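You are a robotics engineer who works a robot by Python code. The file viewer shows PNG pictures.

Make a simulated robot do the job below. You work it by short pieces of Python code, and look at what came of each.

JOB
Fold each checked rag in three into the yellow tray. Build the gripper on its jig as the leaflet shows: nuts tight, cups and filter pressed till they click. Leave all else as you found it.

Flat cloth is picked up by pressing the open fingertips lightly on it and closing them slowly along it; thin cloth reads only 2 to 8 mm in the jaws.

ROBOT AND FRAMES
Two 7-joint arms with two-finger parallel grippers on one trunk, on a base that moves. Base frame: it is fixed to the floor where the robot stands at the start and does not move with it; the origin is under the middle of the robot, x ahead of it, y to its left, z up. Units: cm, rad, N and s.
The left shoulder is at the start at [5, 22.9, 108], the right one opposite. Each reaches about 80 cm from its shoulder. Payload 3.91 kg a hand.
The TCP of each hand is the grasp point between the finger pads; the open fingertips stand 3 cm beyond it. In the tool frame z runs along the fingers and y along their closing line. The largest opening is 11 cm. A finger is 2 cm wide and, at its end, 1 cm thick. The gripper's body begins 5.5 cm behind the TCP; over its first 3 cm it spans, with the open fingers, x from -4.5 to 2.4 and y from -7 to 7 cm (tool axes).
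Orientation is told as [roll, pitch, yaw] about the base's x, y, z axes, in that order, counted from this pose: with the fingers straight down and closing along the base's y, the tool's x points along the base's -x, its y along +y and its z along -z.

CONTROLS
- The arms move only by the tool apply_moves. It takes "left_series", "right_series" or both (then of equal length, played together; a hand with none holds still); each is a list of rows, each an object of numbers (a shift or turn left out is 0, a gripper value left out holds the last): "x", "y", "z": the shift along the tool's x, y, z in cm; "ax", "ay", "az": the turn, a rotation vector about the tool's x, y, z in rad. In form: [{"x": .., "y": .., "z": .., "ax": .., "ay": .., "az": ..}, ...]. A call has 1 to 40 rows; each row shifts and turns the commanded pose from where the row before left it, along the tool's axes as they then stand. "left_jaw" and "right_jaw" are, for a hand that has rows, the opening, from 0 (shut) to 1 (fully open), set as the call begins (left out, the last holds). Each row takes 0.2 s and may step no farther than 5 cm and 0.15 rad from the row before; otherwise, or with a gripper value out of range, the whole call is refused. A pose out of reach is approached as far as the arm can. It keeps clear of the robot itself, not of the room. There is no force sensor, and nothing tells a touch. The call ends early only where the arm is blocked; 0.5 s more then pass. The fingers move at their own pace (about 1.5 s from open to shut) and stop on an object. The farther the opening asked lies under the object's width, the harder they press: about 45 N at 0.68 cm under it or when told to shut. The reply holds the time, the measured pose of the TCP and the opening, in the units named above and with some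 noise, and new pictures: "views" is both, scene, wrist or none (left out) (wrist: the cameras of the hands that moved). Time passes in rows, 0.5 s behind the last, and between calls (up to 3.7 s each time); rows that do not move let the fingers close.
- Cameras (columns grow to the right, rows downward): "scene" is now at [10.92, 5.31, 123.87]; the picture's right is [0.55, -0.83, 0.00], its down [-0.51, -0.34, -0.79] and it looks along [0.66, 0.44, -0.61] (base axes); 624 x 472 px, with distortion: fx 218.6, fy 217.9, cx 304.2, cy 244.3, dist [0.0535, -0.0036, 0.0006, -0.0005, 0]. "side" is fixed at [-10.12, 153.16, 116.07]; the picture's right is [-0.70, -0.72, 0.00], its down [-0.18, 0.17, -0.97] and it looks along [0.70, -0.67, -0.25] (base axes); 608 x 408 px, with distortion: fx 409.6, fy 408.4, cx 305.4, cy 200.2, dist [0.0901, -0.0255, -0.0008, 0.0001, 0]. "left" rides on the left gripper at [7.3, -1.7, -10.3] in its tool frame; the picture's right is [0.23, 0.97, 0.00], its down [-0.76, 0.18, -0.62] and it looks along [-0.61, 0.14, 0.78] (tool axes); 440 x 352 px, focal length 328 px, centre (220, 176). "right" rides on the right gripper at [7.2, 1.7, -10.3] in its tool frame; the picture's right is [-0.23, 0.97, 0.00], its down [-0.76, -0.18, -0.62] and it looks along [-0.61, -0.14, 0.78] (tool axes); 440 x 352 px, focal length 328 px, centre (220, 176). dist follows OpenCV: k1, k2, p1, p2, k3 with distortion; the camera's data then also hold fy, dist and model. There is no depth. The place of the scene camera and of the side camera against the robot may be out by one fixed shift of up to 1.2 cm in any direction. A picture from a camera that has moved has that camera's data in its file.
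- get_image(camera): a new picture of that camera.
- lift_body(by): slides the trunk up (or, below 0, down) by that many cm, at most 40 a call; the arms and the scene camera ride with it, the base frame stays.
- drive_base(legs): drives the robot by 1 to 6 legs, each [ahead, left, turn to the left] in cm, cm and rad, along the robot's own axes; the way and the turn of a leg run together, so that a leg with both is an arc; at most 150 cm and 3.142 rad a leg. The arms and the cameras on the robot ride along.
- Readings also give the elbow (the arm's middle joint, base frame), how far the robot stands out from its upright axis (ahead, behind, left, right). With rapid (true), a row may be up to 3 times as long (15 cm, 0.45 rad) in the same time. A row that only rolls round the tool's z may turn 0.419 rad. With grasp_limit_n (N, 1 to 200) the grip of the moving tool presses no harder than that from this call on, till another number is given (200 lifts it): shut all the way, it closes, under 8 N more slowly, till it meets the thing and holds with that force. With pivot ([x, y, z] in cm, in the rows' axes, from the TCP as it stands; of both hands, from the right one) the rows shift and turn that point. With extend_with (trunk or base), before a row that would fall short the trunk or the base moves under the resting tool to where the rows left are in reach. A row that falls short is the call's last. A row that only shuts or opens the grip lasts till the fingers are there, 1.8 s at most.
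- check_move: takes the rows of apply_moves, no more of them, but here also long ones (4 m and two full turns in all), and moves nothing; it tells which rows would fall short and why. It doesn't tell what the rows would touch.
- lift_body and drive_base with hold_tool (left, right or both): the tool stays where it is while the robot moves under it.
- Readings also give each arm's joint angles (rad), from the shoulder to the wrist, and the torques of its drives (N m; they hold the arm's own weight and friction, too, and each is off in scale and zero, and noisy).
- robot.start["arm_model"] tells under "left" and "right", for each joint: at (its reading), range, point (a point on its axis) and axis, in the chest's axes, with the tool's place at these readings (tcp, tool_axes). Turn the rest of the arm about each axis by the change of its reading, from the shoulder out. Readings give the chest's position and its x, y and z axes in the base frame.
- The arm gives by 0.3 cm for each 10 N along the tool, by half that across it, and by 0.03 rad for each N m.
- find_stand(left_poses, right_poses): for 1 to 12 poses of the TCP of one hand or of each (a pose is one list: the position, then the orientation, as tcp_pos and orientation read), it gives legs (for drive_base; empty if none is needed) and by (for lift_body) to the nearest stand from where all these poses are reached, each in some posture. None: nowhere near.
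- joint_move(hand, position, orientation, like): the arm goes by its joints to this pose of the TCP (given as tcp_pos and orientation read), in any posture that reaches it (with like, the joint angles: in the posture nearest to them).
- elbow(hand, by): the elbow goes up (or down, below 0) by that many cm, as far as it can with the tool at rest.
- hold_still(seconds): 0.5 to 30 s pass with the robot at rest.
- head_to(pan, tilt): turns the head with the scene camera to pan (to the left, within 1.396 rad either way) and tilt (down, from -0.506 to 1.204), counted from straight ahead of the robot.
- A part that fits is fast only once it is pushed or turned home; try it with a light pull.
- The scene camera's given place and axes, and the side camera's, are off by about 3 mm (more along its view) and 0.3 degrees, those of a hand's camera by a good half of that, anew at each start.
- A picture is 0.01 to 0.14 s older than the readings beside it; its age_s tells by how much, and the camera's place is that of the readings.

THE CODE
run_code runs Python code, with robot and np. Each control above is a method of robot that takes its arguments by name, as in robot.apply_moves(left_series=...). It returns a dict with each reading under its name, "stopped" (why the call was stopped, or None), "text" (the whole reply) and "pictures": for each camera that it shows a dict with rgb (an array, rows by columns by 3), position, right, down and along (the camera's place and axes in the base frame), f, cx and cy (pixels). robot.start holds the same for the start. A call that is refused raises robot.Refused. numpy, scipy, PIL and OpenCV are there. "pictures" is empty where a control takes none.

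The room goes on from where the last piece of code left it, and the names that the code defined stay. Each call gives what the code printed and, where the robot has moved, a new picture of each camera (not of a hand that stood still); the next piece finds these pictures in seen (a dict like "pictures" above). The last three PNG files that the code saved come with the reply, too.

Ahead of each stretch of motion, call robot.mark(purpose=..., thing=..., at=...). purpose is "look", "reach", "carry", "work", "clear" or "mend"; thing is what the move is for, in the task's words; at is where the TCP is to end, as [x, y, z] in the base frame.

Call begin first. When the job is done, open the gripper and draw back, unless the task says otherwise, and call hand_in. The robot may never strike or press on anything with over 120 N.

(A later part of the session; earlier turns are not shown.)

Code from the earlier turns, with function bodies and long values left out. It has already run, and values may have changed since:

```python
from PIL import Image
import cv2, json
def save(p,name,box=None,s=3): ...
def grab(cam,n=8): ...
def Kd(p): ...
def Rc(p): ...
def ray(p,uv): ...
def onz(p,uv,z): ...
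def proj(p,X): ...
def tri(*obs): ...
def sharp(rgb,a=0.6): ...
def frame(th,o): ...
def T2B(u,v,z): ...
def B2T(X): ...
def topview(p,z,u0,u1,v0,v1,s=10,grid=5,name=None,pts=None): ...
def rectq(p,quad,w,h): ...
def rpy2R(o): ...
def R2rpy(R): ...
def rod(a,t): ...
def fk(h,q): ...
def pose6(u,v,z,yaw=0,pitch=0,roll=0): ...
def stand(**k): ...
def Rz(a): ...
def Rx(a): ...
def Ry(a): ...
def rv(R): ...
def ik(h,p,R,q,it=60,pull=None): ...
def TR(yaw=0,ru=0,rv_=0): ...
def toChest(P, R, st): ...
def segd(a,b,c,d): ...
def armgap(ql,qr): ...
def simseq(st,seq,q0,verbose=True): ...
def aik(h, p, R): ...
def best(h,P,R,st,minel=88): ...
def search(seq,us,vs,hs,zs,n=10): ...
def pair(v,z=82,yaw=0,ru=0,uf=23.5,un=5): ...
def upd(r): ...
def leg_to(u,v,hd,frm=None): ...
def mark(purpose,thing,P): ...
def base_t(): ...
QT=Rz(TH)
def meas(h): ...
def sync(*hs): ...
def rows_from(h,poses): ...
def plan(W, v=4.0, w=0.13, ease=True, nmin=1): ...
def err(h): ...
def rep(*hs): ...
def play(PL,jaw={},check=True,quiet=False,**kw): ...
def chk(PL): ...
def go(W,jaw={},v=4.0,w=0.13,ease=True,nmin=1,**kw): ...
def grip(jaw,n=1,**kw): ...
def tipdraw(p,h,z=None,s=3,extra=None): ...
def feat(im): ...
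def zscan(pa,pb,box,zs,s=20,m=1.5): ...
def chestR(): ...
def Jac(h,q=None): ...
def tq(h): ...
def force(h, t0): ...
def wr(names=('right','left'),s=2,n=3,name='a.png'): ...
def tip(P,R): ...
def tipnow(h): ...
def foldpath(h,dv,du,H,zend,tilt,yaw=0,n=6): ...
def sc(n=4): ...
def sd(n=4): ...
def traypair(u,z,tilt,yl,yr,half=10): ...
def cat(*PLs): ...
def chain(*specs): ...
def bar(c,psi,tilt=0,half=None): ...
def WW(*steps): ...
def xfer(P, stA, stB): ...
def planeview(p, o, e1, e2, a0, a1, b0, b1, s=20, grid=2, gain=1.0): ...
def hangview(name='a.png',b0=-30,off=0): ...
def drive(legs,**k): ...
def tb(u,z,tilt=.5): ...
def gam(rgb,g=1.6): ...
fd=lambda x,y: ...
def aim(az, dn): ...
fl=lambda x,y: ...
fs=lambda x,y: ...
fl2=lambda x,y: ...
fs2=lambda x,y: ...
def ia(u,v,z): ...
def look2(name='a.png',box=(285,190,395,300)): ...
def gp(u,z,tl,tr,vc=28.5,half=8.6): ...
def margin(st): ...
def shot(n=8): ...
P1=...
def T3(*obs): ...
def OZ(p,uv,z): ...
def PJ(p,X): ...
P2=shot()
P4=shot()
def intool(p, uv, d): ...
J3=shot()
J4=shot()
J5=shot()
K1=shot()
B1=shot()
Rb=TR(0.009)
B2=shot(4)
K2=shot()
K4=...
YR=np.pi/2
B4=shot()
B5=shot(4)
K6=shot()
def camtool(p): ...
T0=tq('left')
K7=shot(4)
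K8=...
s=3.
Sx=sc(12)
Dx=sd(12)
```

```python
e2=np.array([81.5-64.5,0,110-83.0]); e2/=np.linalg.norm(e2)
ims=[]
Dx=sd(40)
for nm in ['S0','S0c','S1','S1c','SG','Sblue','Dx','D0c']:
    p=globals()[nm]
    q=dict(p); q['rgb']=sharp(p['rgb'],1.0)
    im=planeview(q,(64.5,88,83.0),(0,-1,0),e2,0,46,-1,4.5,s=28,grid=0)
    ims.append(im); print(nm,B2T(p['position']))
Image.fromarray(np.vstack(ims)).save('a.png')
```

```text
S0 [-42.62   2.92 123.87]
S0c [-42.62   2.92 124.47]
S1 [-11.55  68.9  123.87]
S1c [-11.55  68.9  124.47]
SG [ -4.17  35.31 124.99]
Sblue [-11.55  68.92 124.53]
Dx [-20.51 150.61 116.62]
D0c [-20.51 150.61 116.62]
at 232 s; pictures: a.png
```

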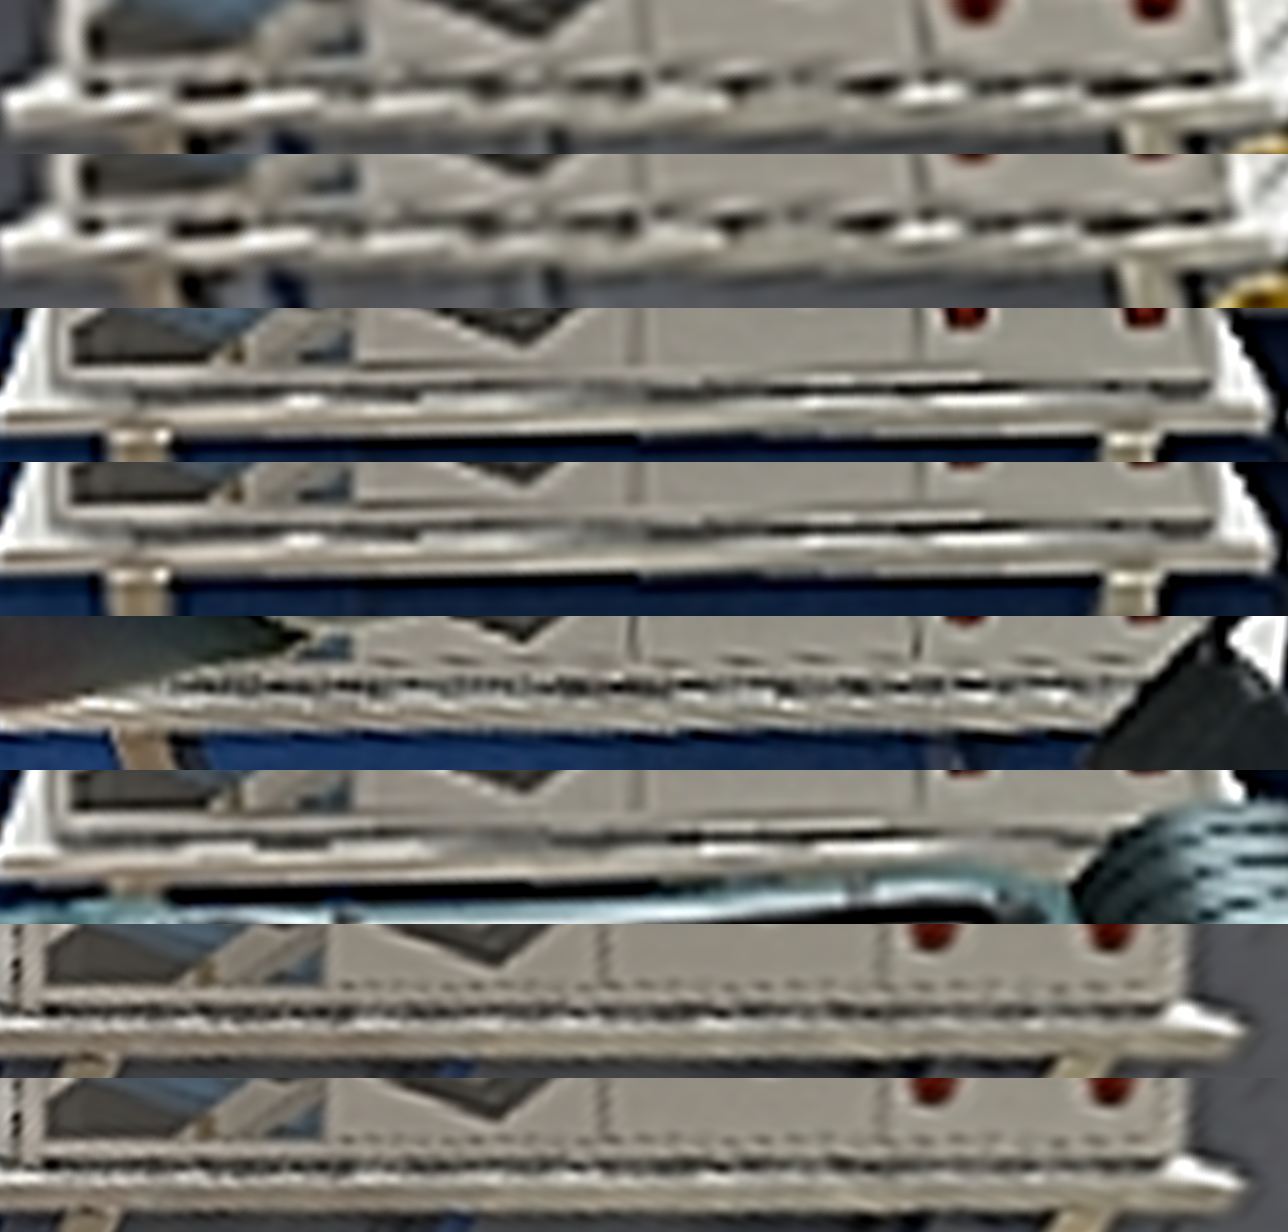

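```python
mark('clear','second bar',(44.68,61.3,91.5))
grip({'left':3.8})
K9=shot(4); save(K9,'k9.png',s=2)
mark('reach','first nut',(56.9,89.0,83.85))
PL=chain(({'left':[((44.7,61.35,90.8),Rb),((46,64.5,92.3),TR(0.18)),((55.5,85.5,90.2),TR(YR-0.15)),((56.9,89.0,87.3),TR(YR))]},dict(v=4.0,w=0.14)))
chk(PL); play(PL)
N1=shot(); save(N1,'n1.png',s=3)
```

```text
t 232.3 rows 1
left P [44.66 61.35 87.87] err [-0.02  0.05 -0.08] [-4. -2.  1.] w 3.83 q [ 1.51  1.41 -1.54  1.51  1.56 -1.53  1.28] tq [ 9.48  1.37  6.15  0.29 -0.03  0.1   0.09]
14 rows: every row is in reach
t 235.6 rows 14
left P [56.91 89.08 87.29] err [ 0.01  0.08 -0.01] [-2. -2.  1.] w 3.83 q [ 1.58  1.81 -1.64  1.11  1.6  -1.51  2.04] tq [ 3.46  0.36  5.44  0.09 -0.06  0.03  0.  ]
at 236 s; pictures: scene, left, side, k9.png, n1.png
```

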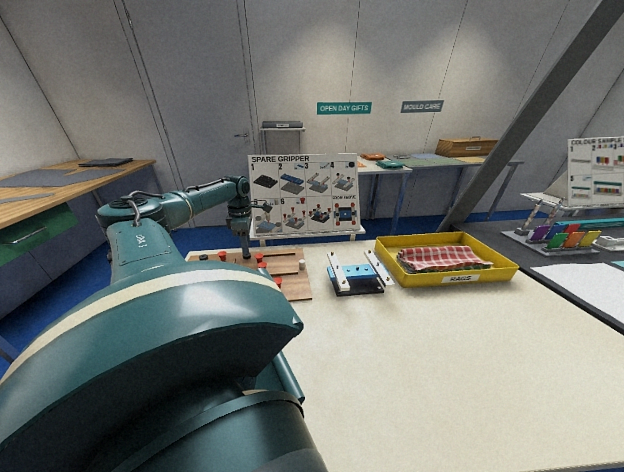

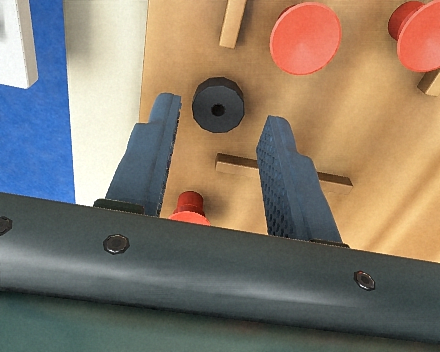

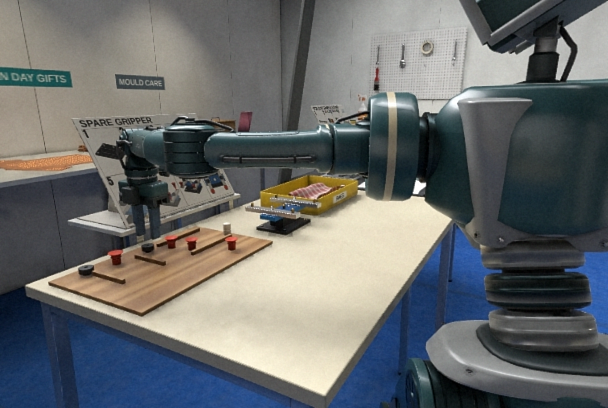

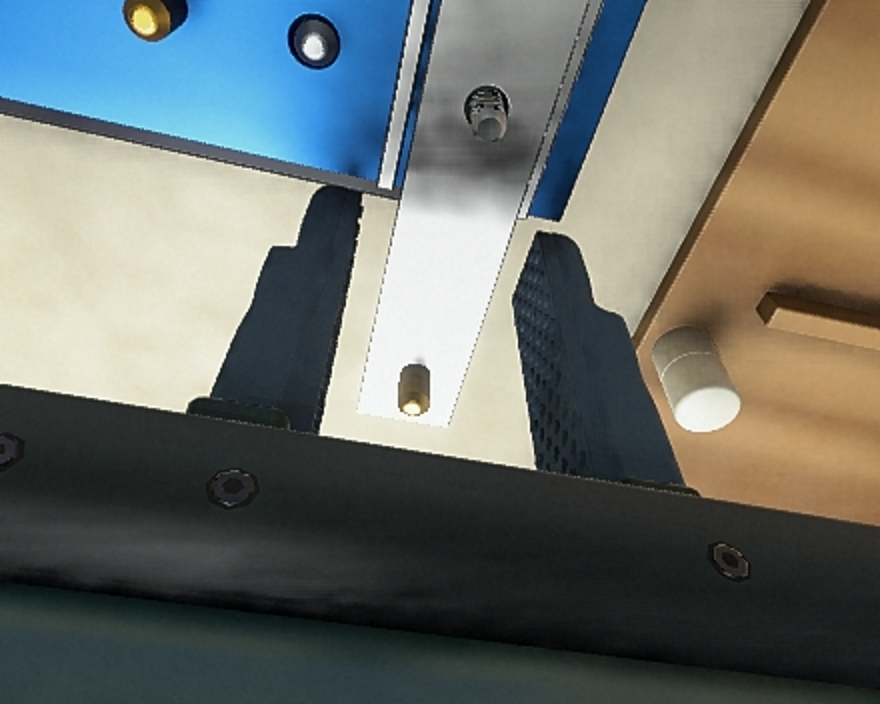

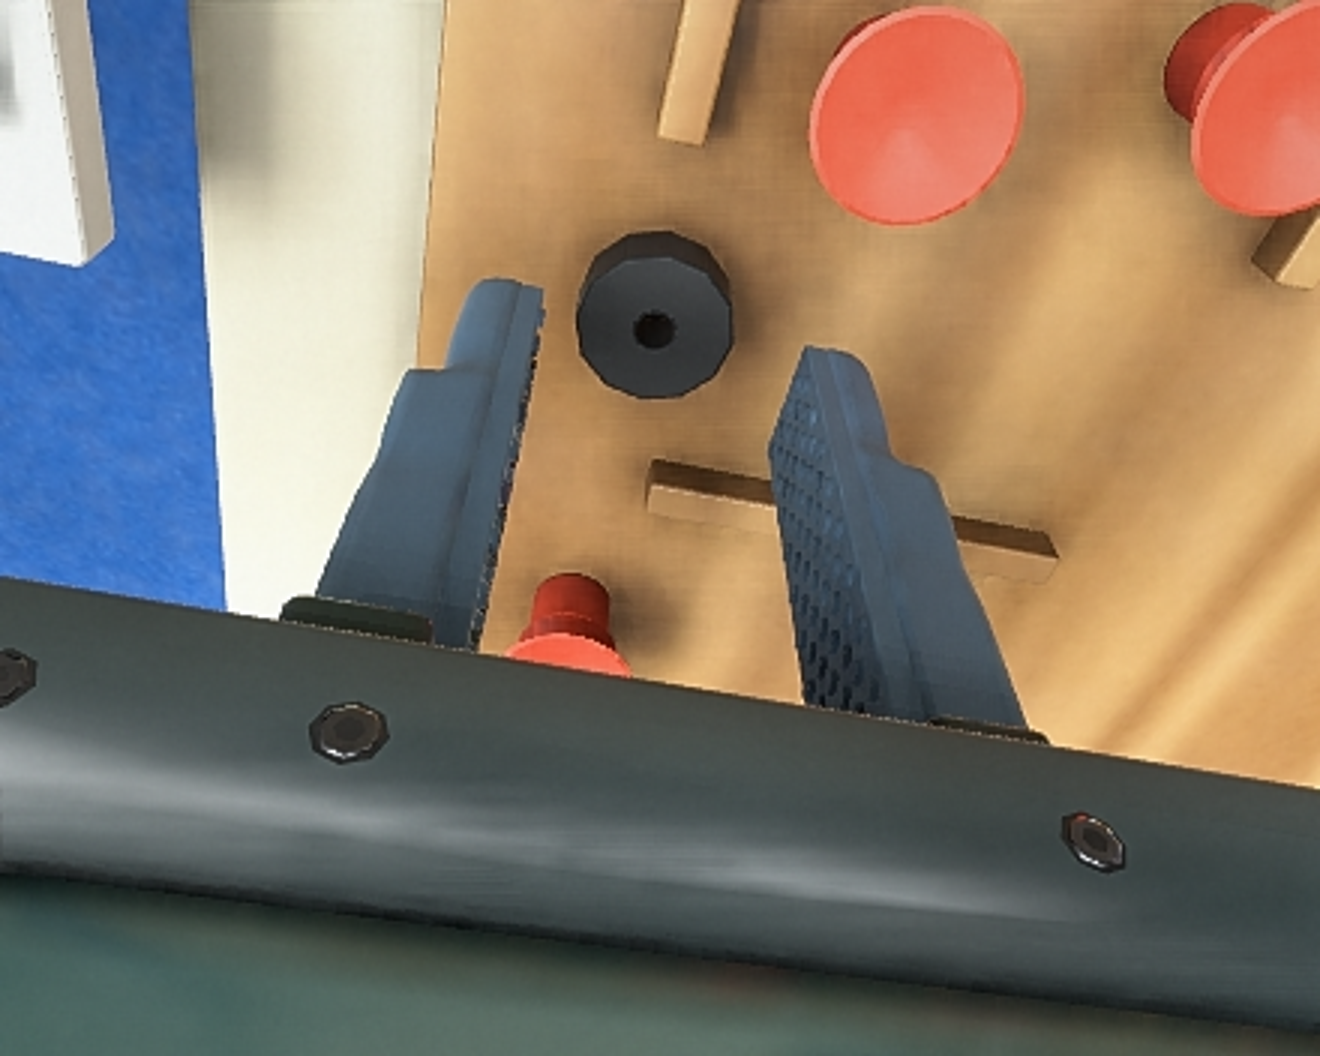

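```python
s=3.
print('nut2',T3((B1,np.array((1287,556))/s),(P4,np.array((772,678))/s),(N1,np.array((655,329))/s)))
print('nut2',T3((B1,np.array((1287,556))/s),(N1,np.array((655,329))/s)))
print('cup',T3((B1,np.array((1190,435))/s),(N1,np.array((917,115))/s)))
for z in (81.7,81.9,82.1): print(OZ(N1,np.array((655,329))/s,z))
q=dict(N1); q['rgb']=gam(sharp(N1['rgb']),1.8)
Image.fromarray(topview(q,81.9,54,60,86,92,s=160,grid=1)).save('a.png')
def told(p):
    # TCP pose as the picture's camera place implies
    R=QT.T@Rc(p)@CAMR.T; return B2T(p['position'])-R@CAMO,R
CAMO=np.array([7.25,-1.695,-10.312]); CAMR=np.mean([camtool(x)[1] for x in (P1,P2,P4,J3,J4,J5,K1,B1,B2,K2,K4,B4,B5,K6)],0)
u_,s_,vt_=np.linalg.svd(CAMR); CAMR=u_@vt_
for x in (P2,J4,K2,B5,N1): print(told(x)[0]-x['tcp'][0])
```

```text
nut2 (array([56.85, 89.29, 82.25]), [array([ 1.9, -0.2]), array([0.4, 0.1]), array([-0.3, -1.9])])
nut2 (array([56.87, 89.3 , 82.26]), [array([1.8, 0. ]), array([-0.6, -1.8])])
cup (array([54.12, 84.82, 83.18]), [array([ 1.3, -0.1]), array([-0.4, -1.5])])
[56.75 89.67 81.7 ]
[56.77 89.57 81.9 ]
[56.8  89.47 82.1 ]
[-0.08 -0.07  0.01]
[-0.05 -0.07 -0.  ]
[-0.07 -0.09  0.01]
[-0.07 -0.07 -0.02]
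[-0.1  -0.09 -0.01]
at 236 s; pictures: a.png
```

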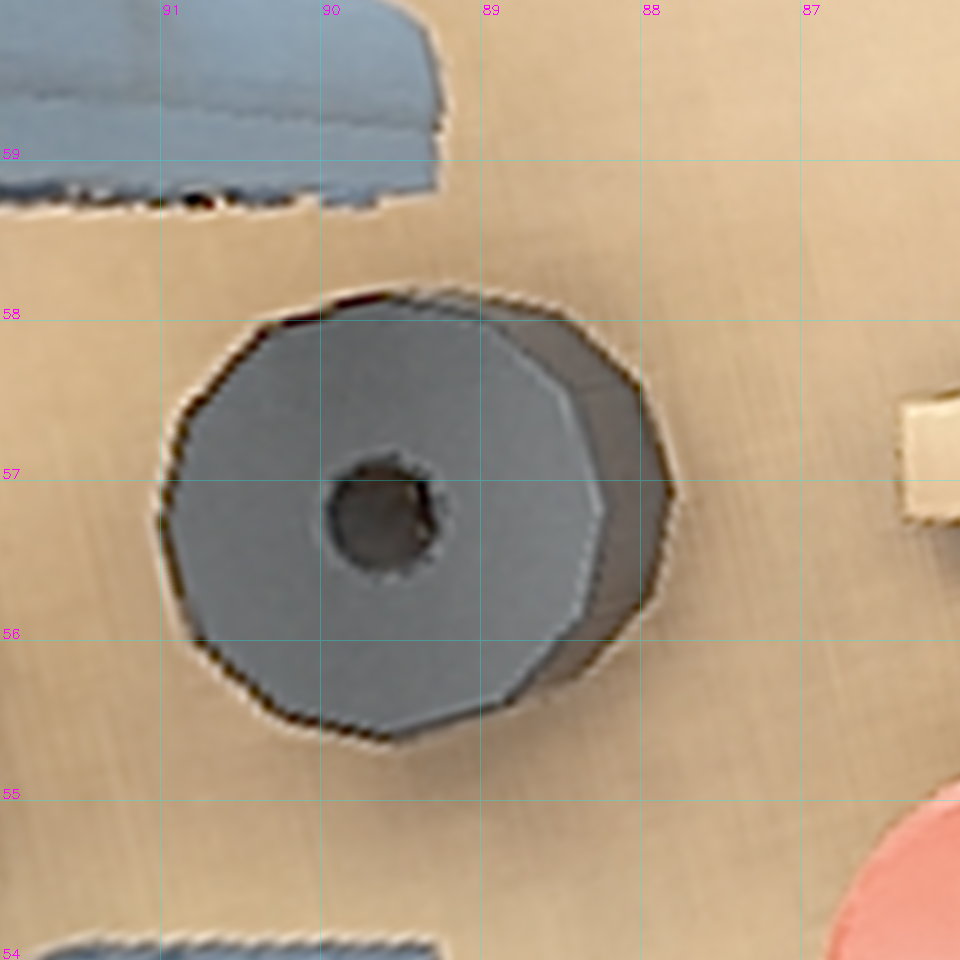

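```python
Rn=TR(YR-0.262)
mark('reach','first nut',(56.86,89.6,83.95))
go({'left':[((56.85,89.55,85.8),Rn),((56.85,89.57,84.0),Rn)]},v=1.5)
N2=shot(); save(N2,'n2.png',s=3)
```

```text
t 237.2 rows 6
left P [56.81 89.63 83.88] err [-0.04  0.06 -0.12] [-2. -1.  1.] w 3.83 q [ 1.62  1.8  -1.79  1.09  1.64 -1.41  1.76] tq [ 2.41 -0.73  5.16 -0.74  0.13  0.03  0.01]
at 237 s; pictures: scene, left, side, n2.png
```

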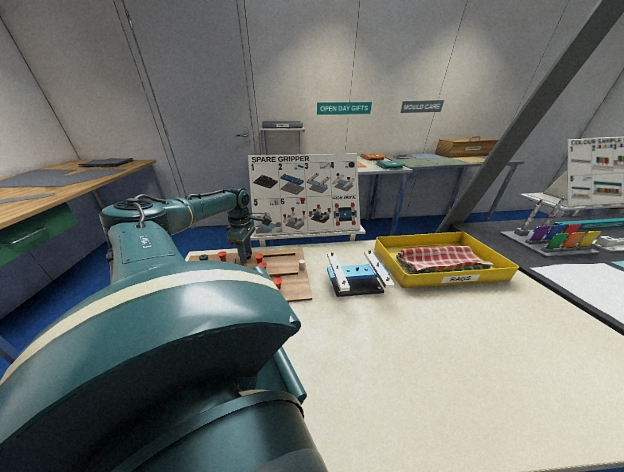

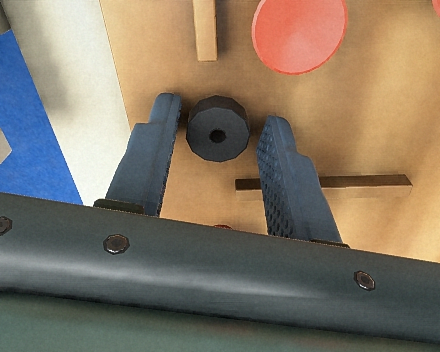

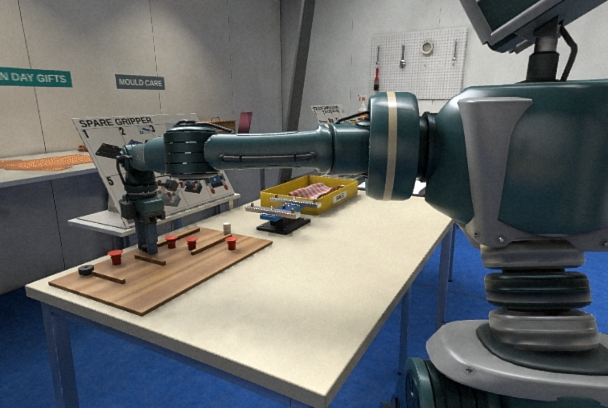

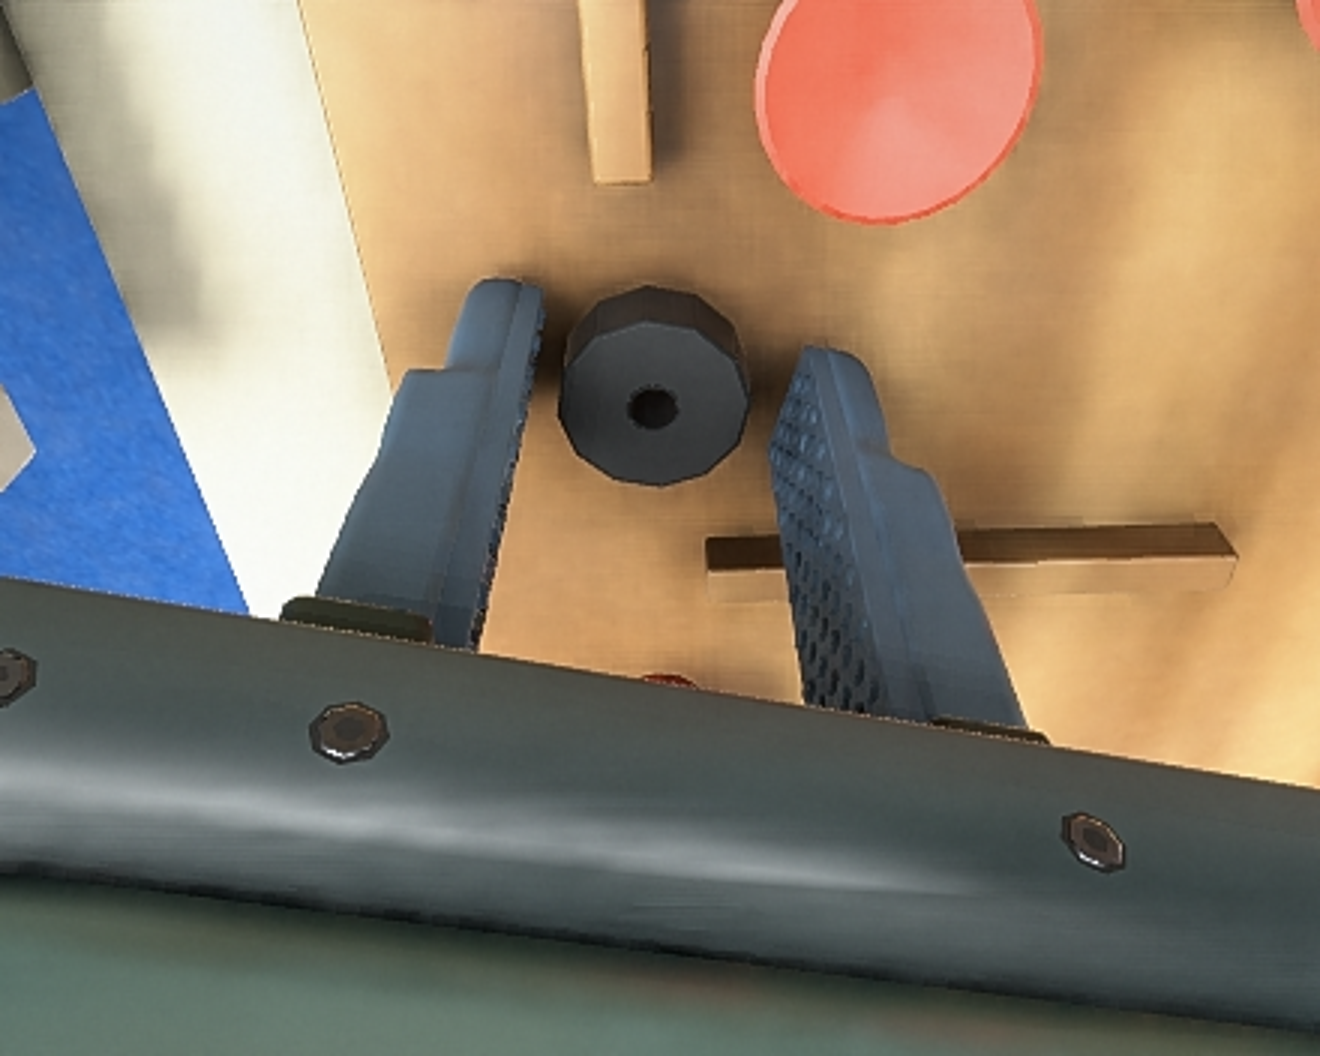

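```python
s=3.
def intool(uv,d):
    x=np.array([(uv[0]-220)/328,(uv[1]-176)/328,1.]); v=CAMR@x
    return CAMO+v*(d-CAMO[2])/v[2]
def toolpx(X):
    c=(np.array(X,float)-CAMO)@CAMR; return np.stack([220+328*c[...,0]/c[...,2],176+328*c[...,1]/c[...,2]],-1)
print(N2['f'],N2['cx'],N2['cy'])
print(T3((N1,np.array((655,329))/s),(N2,np.array((653,407.5))/s)))
for d in (1.7,1.9,2.1): print(d,intool(np.array((653,407.5))/s,d),told(N2)[0][2]-d)
def toolview(p,d,x0=-3,x1=3,y0=-3,y1=3,s=150,g=1.8,grid=1,circ=()):
    xs=x1-(np.arange(int((x1-x0)*s))+.5)/s; ys=y0+(np.arange(int((y1-y0)*s))+.5)/s
    yy,xx=np.meshgrid(ys,xs); uv=(toolpx(np.stack([xx,yy,xx*0+d],-1))-.5).astype(np.float32)
    im=cv2.remap(gam(sharp(p['rgb']),g).astype(np.float32),uv[...,0],uv[...,1],cv2.INTER_CUBIC).clip(0,255).astype(np.uint8).copy(); ov=im.copy()
    if grid:
        for x in np.arange(np.ceil(x0),x1): cv2.line(ov,(0,int((x1-x)*s)),(im.shape[1],int((x1-x)*s)),(0,255,255),1); cv2.putText(ov,'%g'%x,(2,int((x1-x)*s)-2),0,.5,(255,0,255),1)
        for y in np.arange(np.ceil(y0),y1): cv2.line(ov,(int((y-y0)*s),0),(int((y-y0)*s),im.shape[0]),(0,255,255),1); cv2.putText(ov,'%g'%y,(int((y-y0)*s)+2,14),0,.5,(255,0,255),1)
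    for (x,y,r) in circ: cv2.circle(ov,(int((y-y0)*s),int((x1-x)*s)),int(r*s),(0,255,0),1,cv2.LINE_AA)
    return cv2.addWeighted(im,.5,ov,.5,0)
Image.fromarray(toolview(N2,1.9)).save('a.png')
```

```text
327.8 220.0 176.0
(array([56.85, 89.23, 82.59]), [array([0. , 0.1]), array([-0.1, -0.1])])
1.7 [ 0.04 -0.12  1.7 ] 82.17887200677663
1.9 [-0.08 -0.09  1.9 ] 81.97887200677663
2.1 [-0.2  -0.06  2.1 ] 81.77887200677664
at 237 s; pictures: a.png
```

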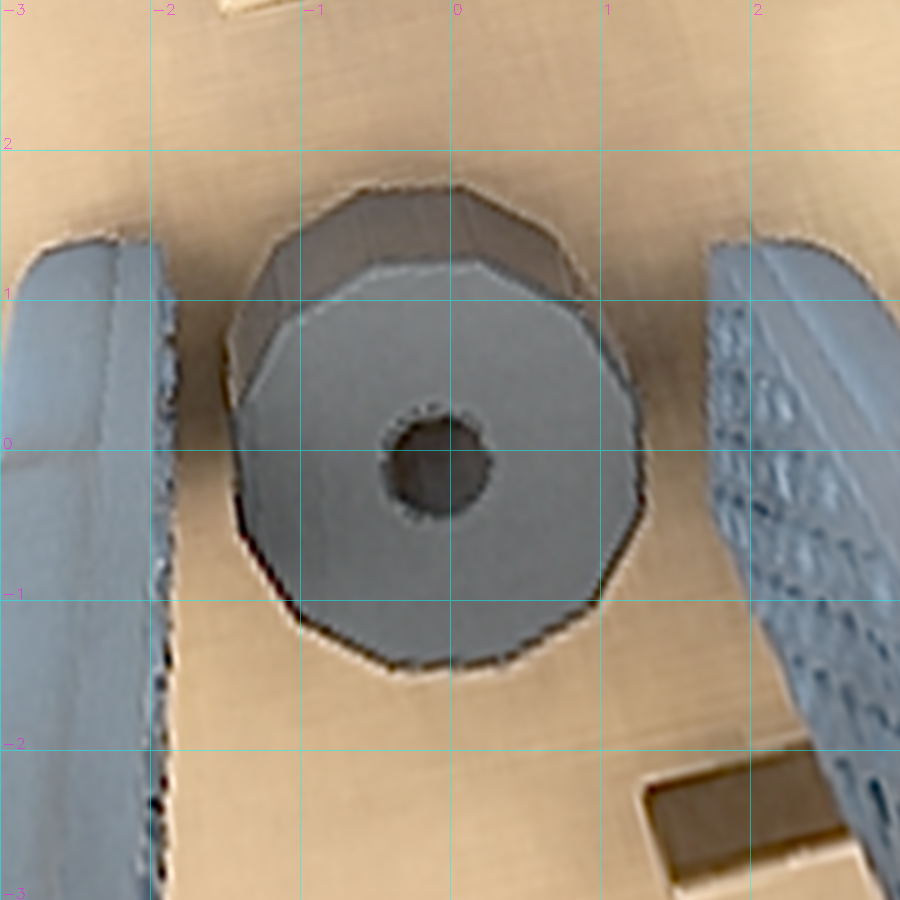

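```python
grip({'left':1.5},grasp_limit_n=45)
N3=shot(); Image.fromarray(toolview(N3,1.9)).save('a.png')
Dx=sd(16); save(gam(sharp(Dx['rgb']),1.3),'b.png',box=(65,215,205,295),s=9)
save(gam(sharp(B1['rgb']),1.8),'c.png',box=(350,100,440,220),s=9)
```

```text
t 238.0 rows 1
left P [56.81 89.64 83.88] err [-0.04  0.07 -0.12] [-2. -1.  1.] w 2.51 q [ 1.62  1.81 -1.79  1.09  1.64 -1.41  1.76] tq [ 2.94 -0.86  5.2  -0.55  0.07 -0.04  0.03]
at 238 s; pictures: scene, left, side, a.png, b.png, c.png
```

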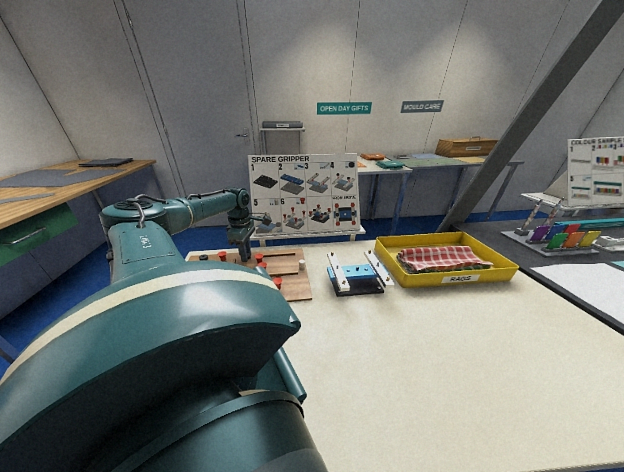

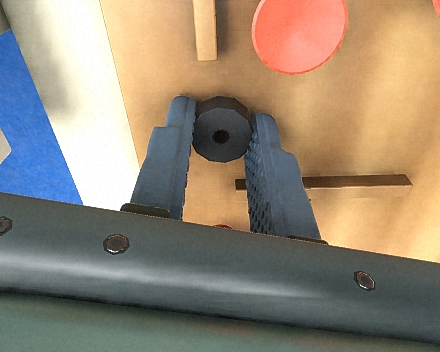

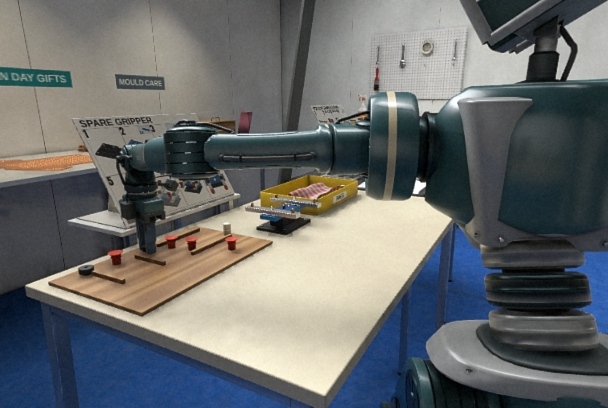

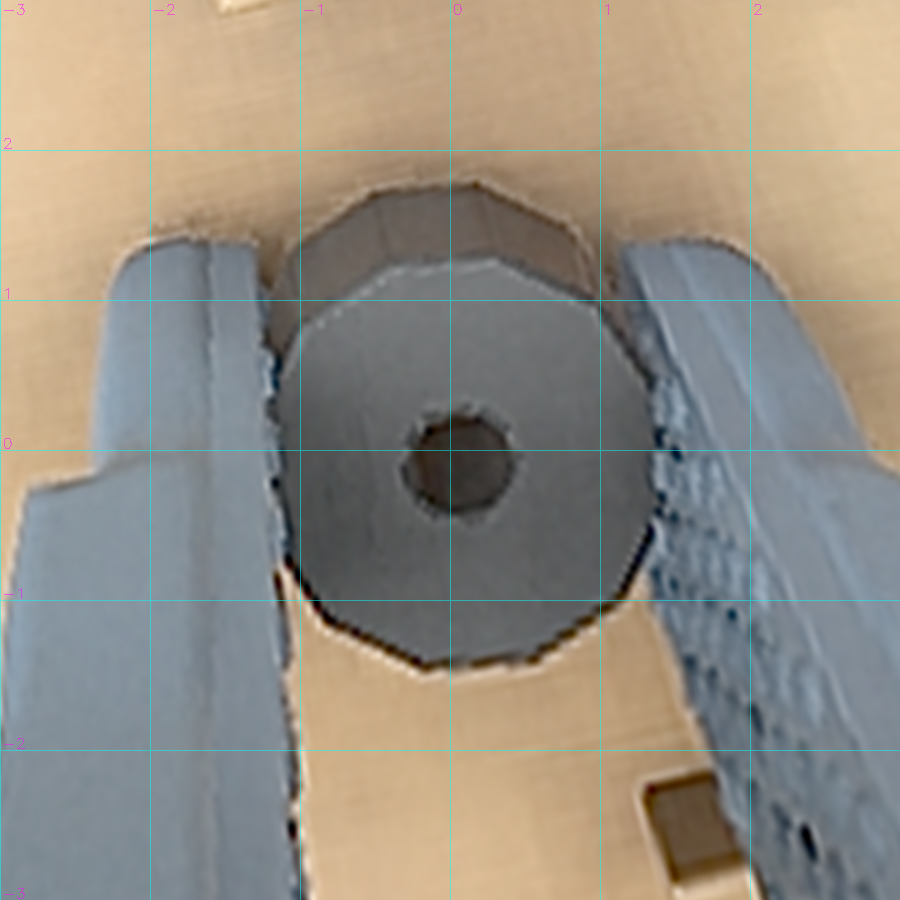

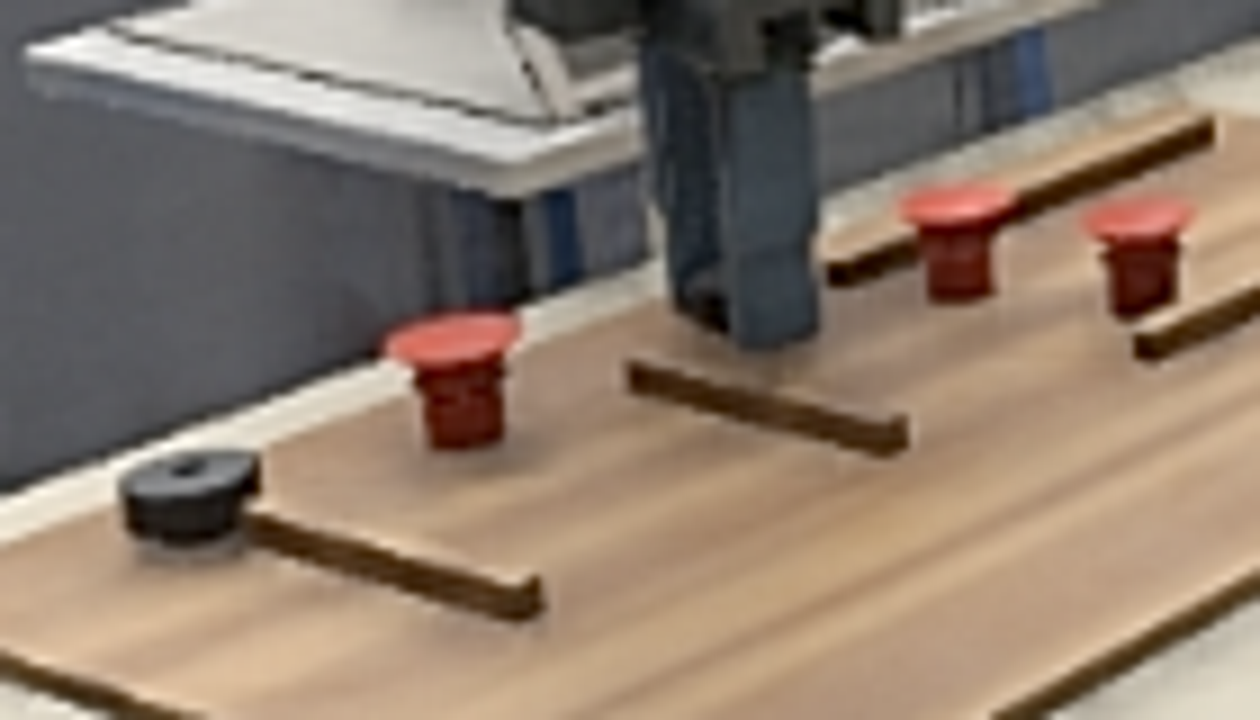

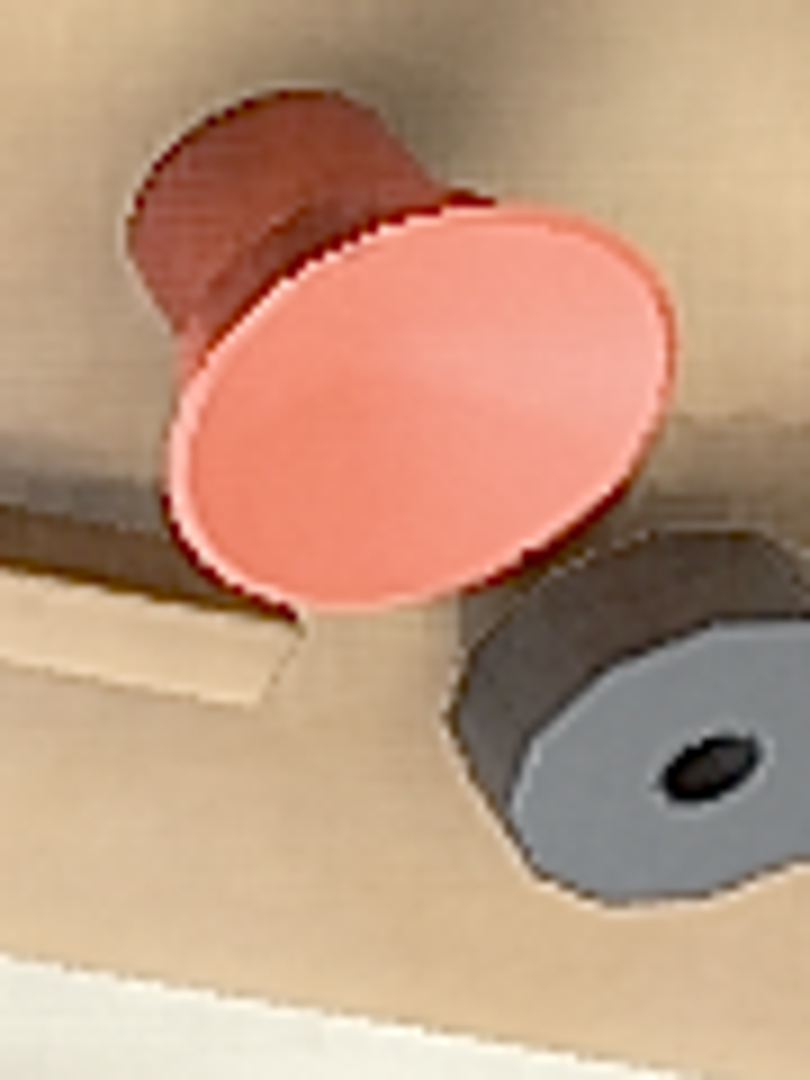

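```python
Y0=1.6
mark('carry','first nut',(40.9,61.5,90.4))
PL=chain(({'left':[((56.8,89.5,87.6),Rn),((54.5,85.5,91.2),TR(1.35)),((42.3,64,93.2),TR(Y0-0.02)),((40.9,61.5,92.4),TR(Y0))]},dict(v=4.0,w=0.14)))
chk(PL); play(PL)
N4=shot(); save(N4,'n4.png',s=3)
```

```text
12 rows: every row is in reach
t 240.8 rows 12
left P [40.89 61.52 92.34] err [-0.01  0.02 -0.06] [-5. -4. -1.] w 2.48 q [ 1.55  1.45 -1.45  1.67  1.58 -1.67  2.99] tq [ 8.4   0.61  6.16  0.2   0.12  0.08 -0.02]
at 241 s; pictures: scene, left, side, n4.png
```

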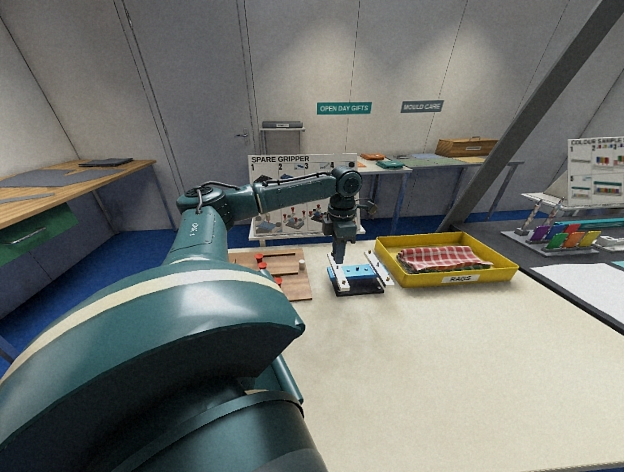

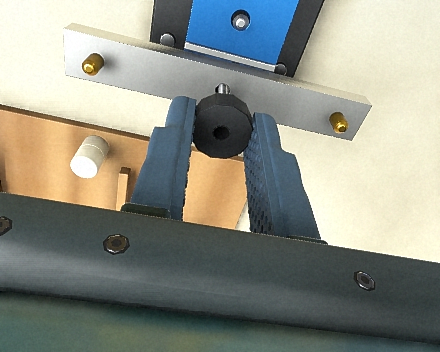

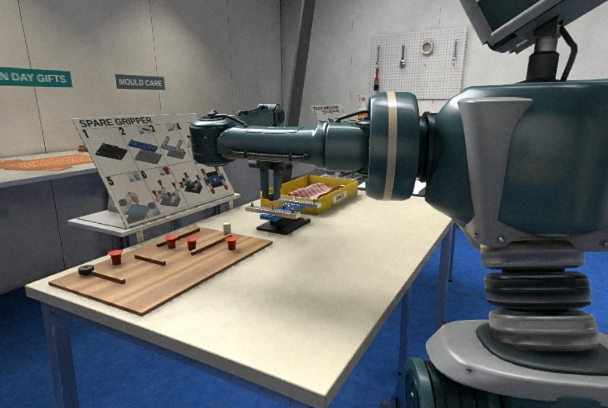

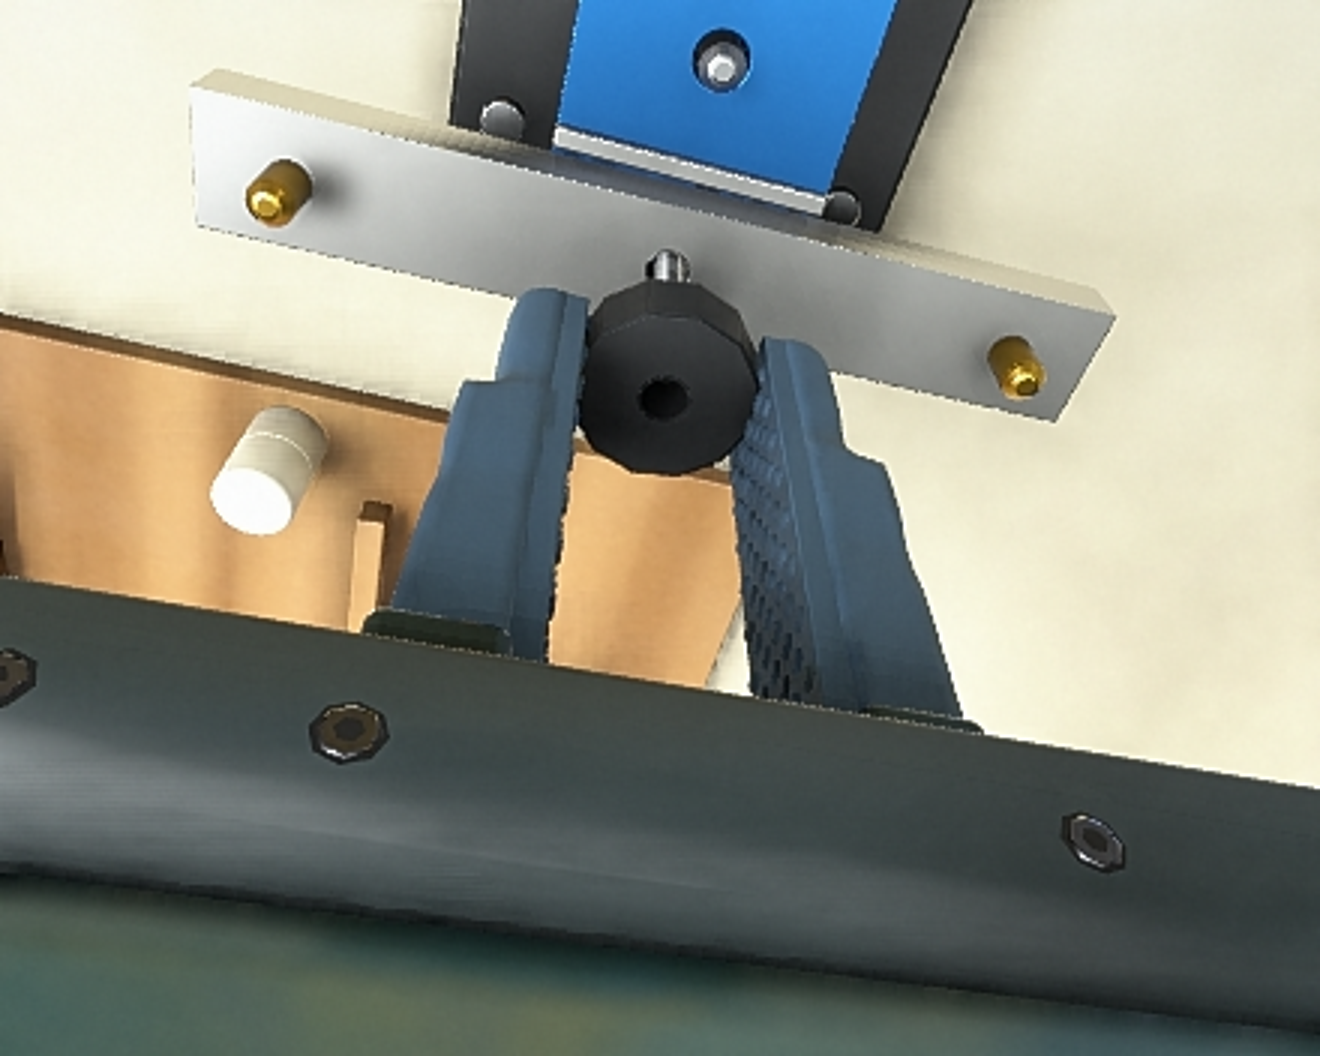

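```python
a=toolview(N3,1.5,x0=-2,x1=2.5,y0=-2,y1=2,s=160,g=2.0); b=toolview(N4,1.5,x0=-2,x1=2.5,y0=-2,y1=2,s=160,g=2.4)
Image.fromarray(np.hstack([a,b])).save('a.png')
s=3.
print('hA',OZ(N4,np.array((721,60))/s,84.85))
for z in (85.9,86.05,86.2):
    c=[OZ(N4,np.array(a)/s,z) for a in [(191,85),(196,226),(1056,421),(1116,316)]]
    print(z,np.round(c,2).tolist(),np.mean(c,0),OZ(N4,np.array((667,268))/s,z))
for z in (87.0,87.2,87.4): print(OZ(N4,np.array((265,205))/s,z),OZ(N4,np.array((1024,382))/s,z))
print(told(N4))
```

```text
hA [40.69 57.95 84.85]
85.9 [[48.93, 60.26, 85.9], [48.92, 62.65, 85.9], [32.4, 62.43, 85.9], [32.45, 60.08, 85.9]] [40.67 61.36 85.9 ] [40.74 61.3  85.9 ]
86.05 [[48.87, 60.2, 86.05], [48.86, 62.58, 86.05], [32.49, 62.36, 86.05], [32.54, 60.03, 86.05]] [40.69 61.29 86.05] [40.76 61.24 86.05]
86.2 [[48.81, 60.15, 86.2], [48.8, 62.5, 86.2], [32.58, 62.28, 86.2], [32.63, 59.98, 86.2]] [40.71 61.23 86.2 ] [40.77 61.17 86.2 ]
[47.42 61.46 87.  ] [34.04 61.3  87.  ]
[47.36 61.37 87.2 ] [34.15 61.21 87.2 ]
[47.3  61.28 87.4 ] [34.26 61.12 87.4 ]
(array([40.81, 61.44, 92.32]), array([[ 0.03, -1.  ,  0.  ],
       [-1.  , -0.03, -0.01],
       [ 0.01, -0.  , -1.  ]]))
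at 241 s; pictures: a.png
```

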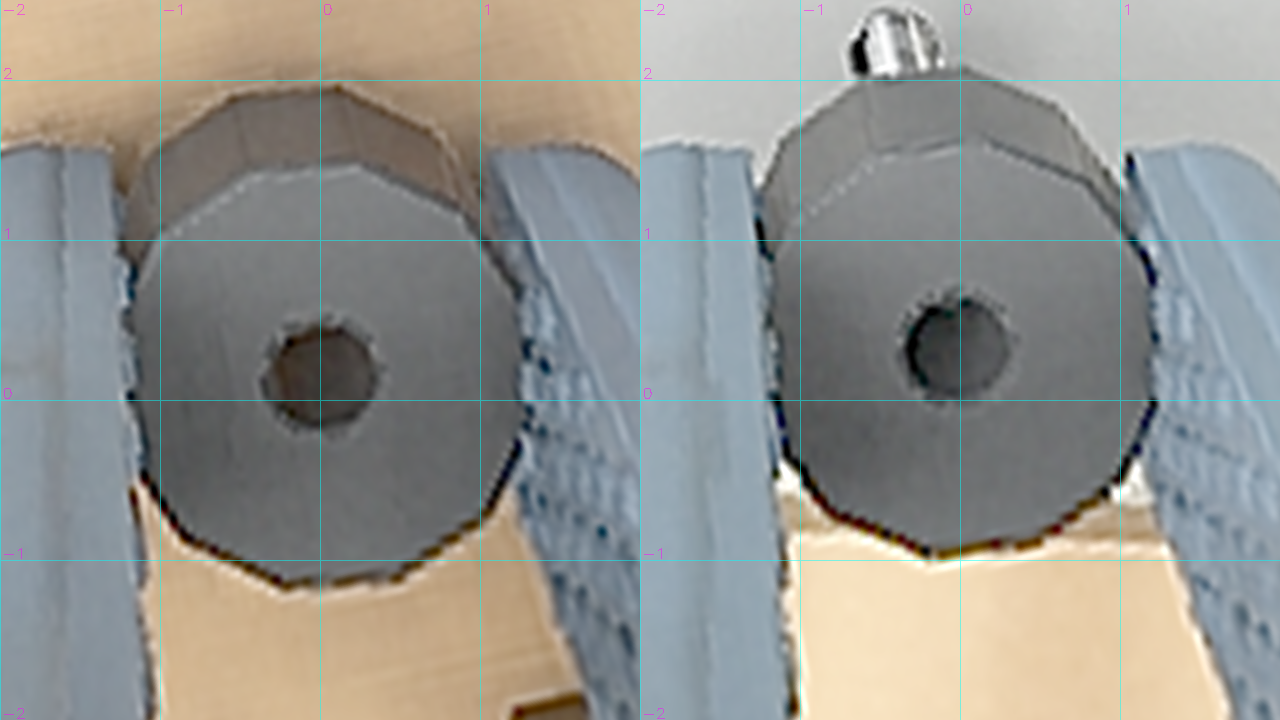

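```python
N4=shot(40)
box=(185,88,260,168)
def crop(p,g,s=12):
    im=Image.fromarray(gam(p['rgb'],g).astype(np.uint8)).crop(box); return np.array(im.resize((im.width*s,im.height*s),Image.LANCZOS))
Image.fromarray(crop(N3,2.0)).save('a.png'); Image.fromarray(crop(N4,2.4)).save('b.png')
```

```text
at 241 s; pictures: a.png, b.png
```

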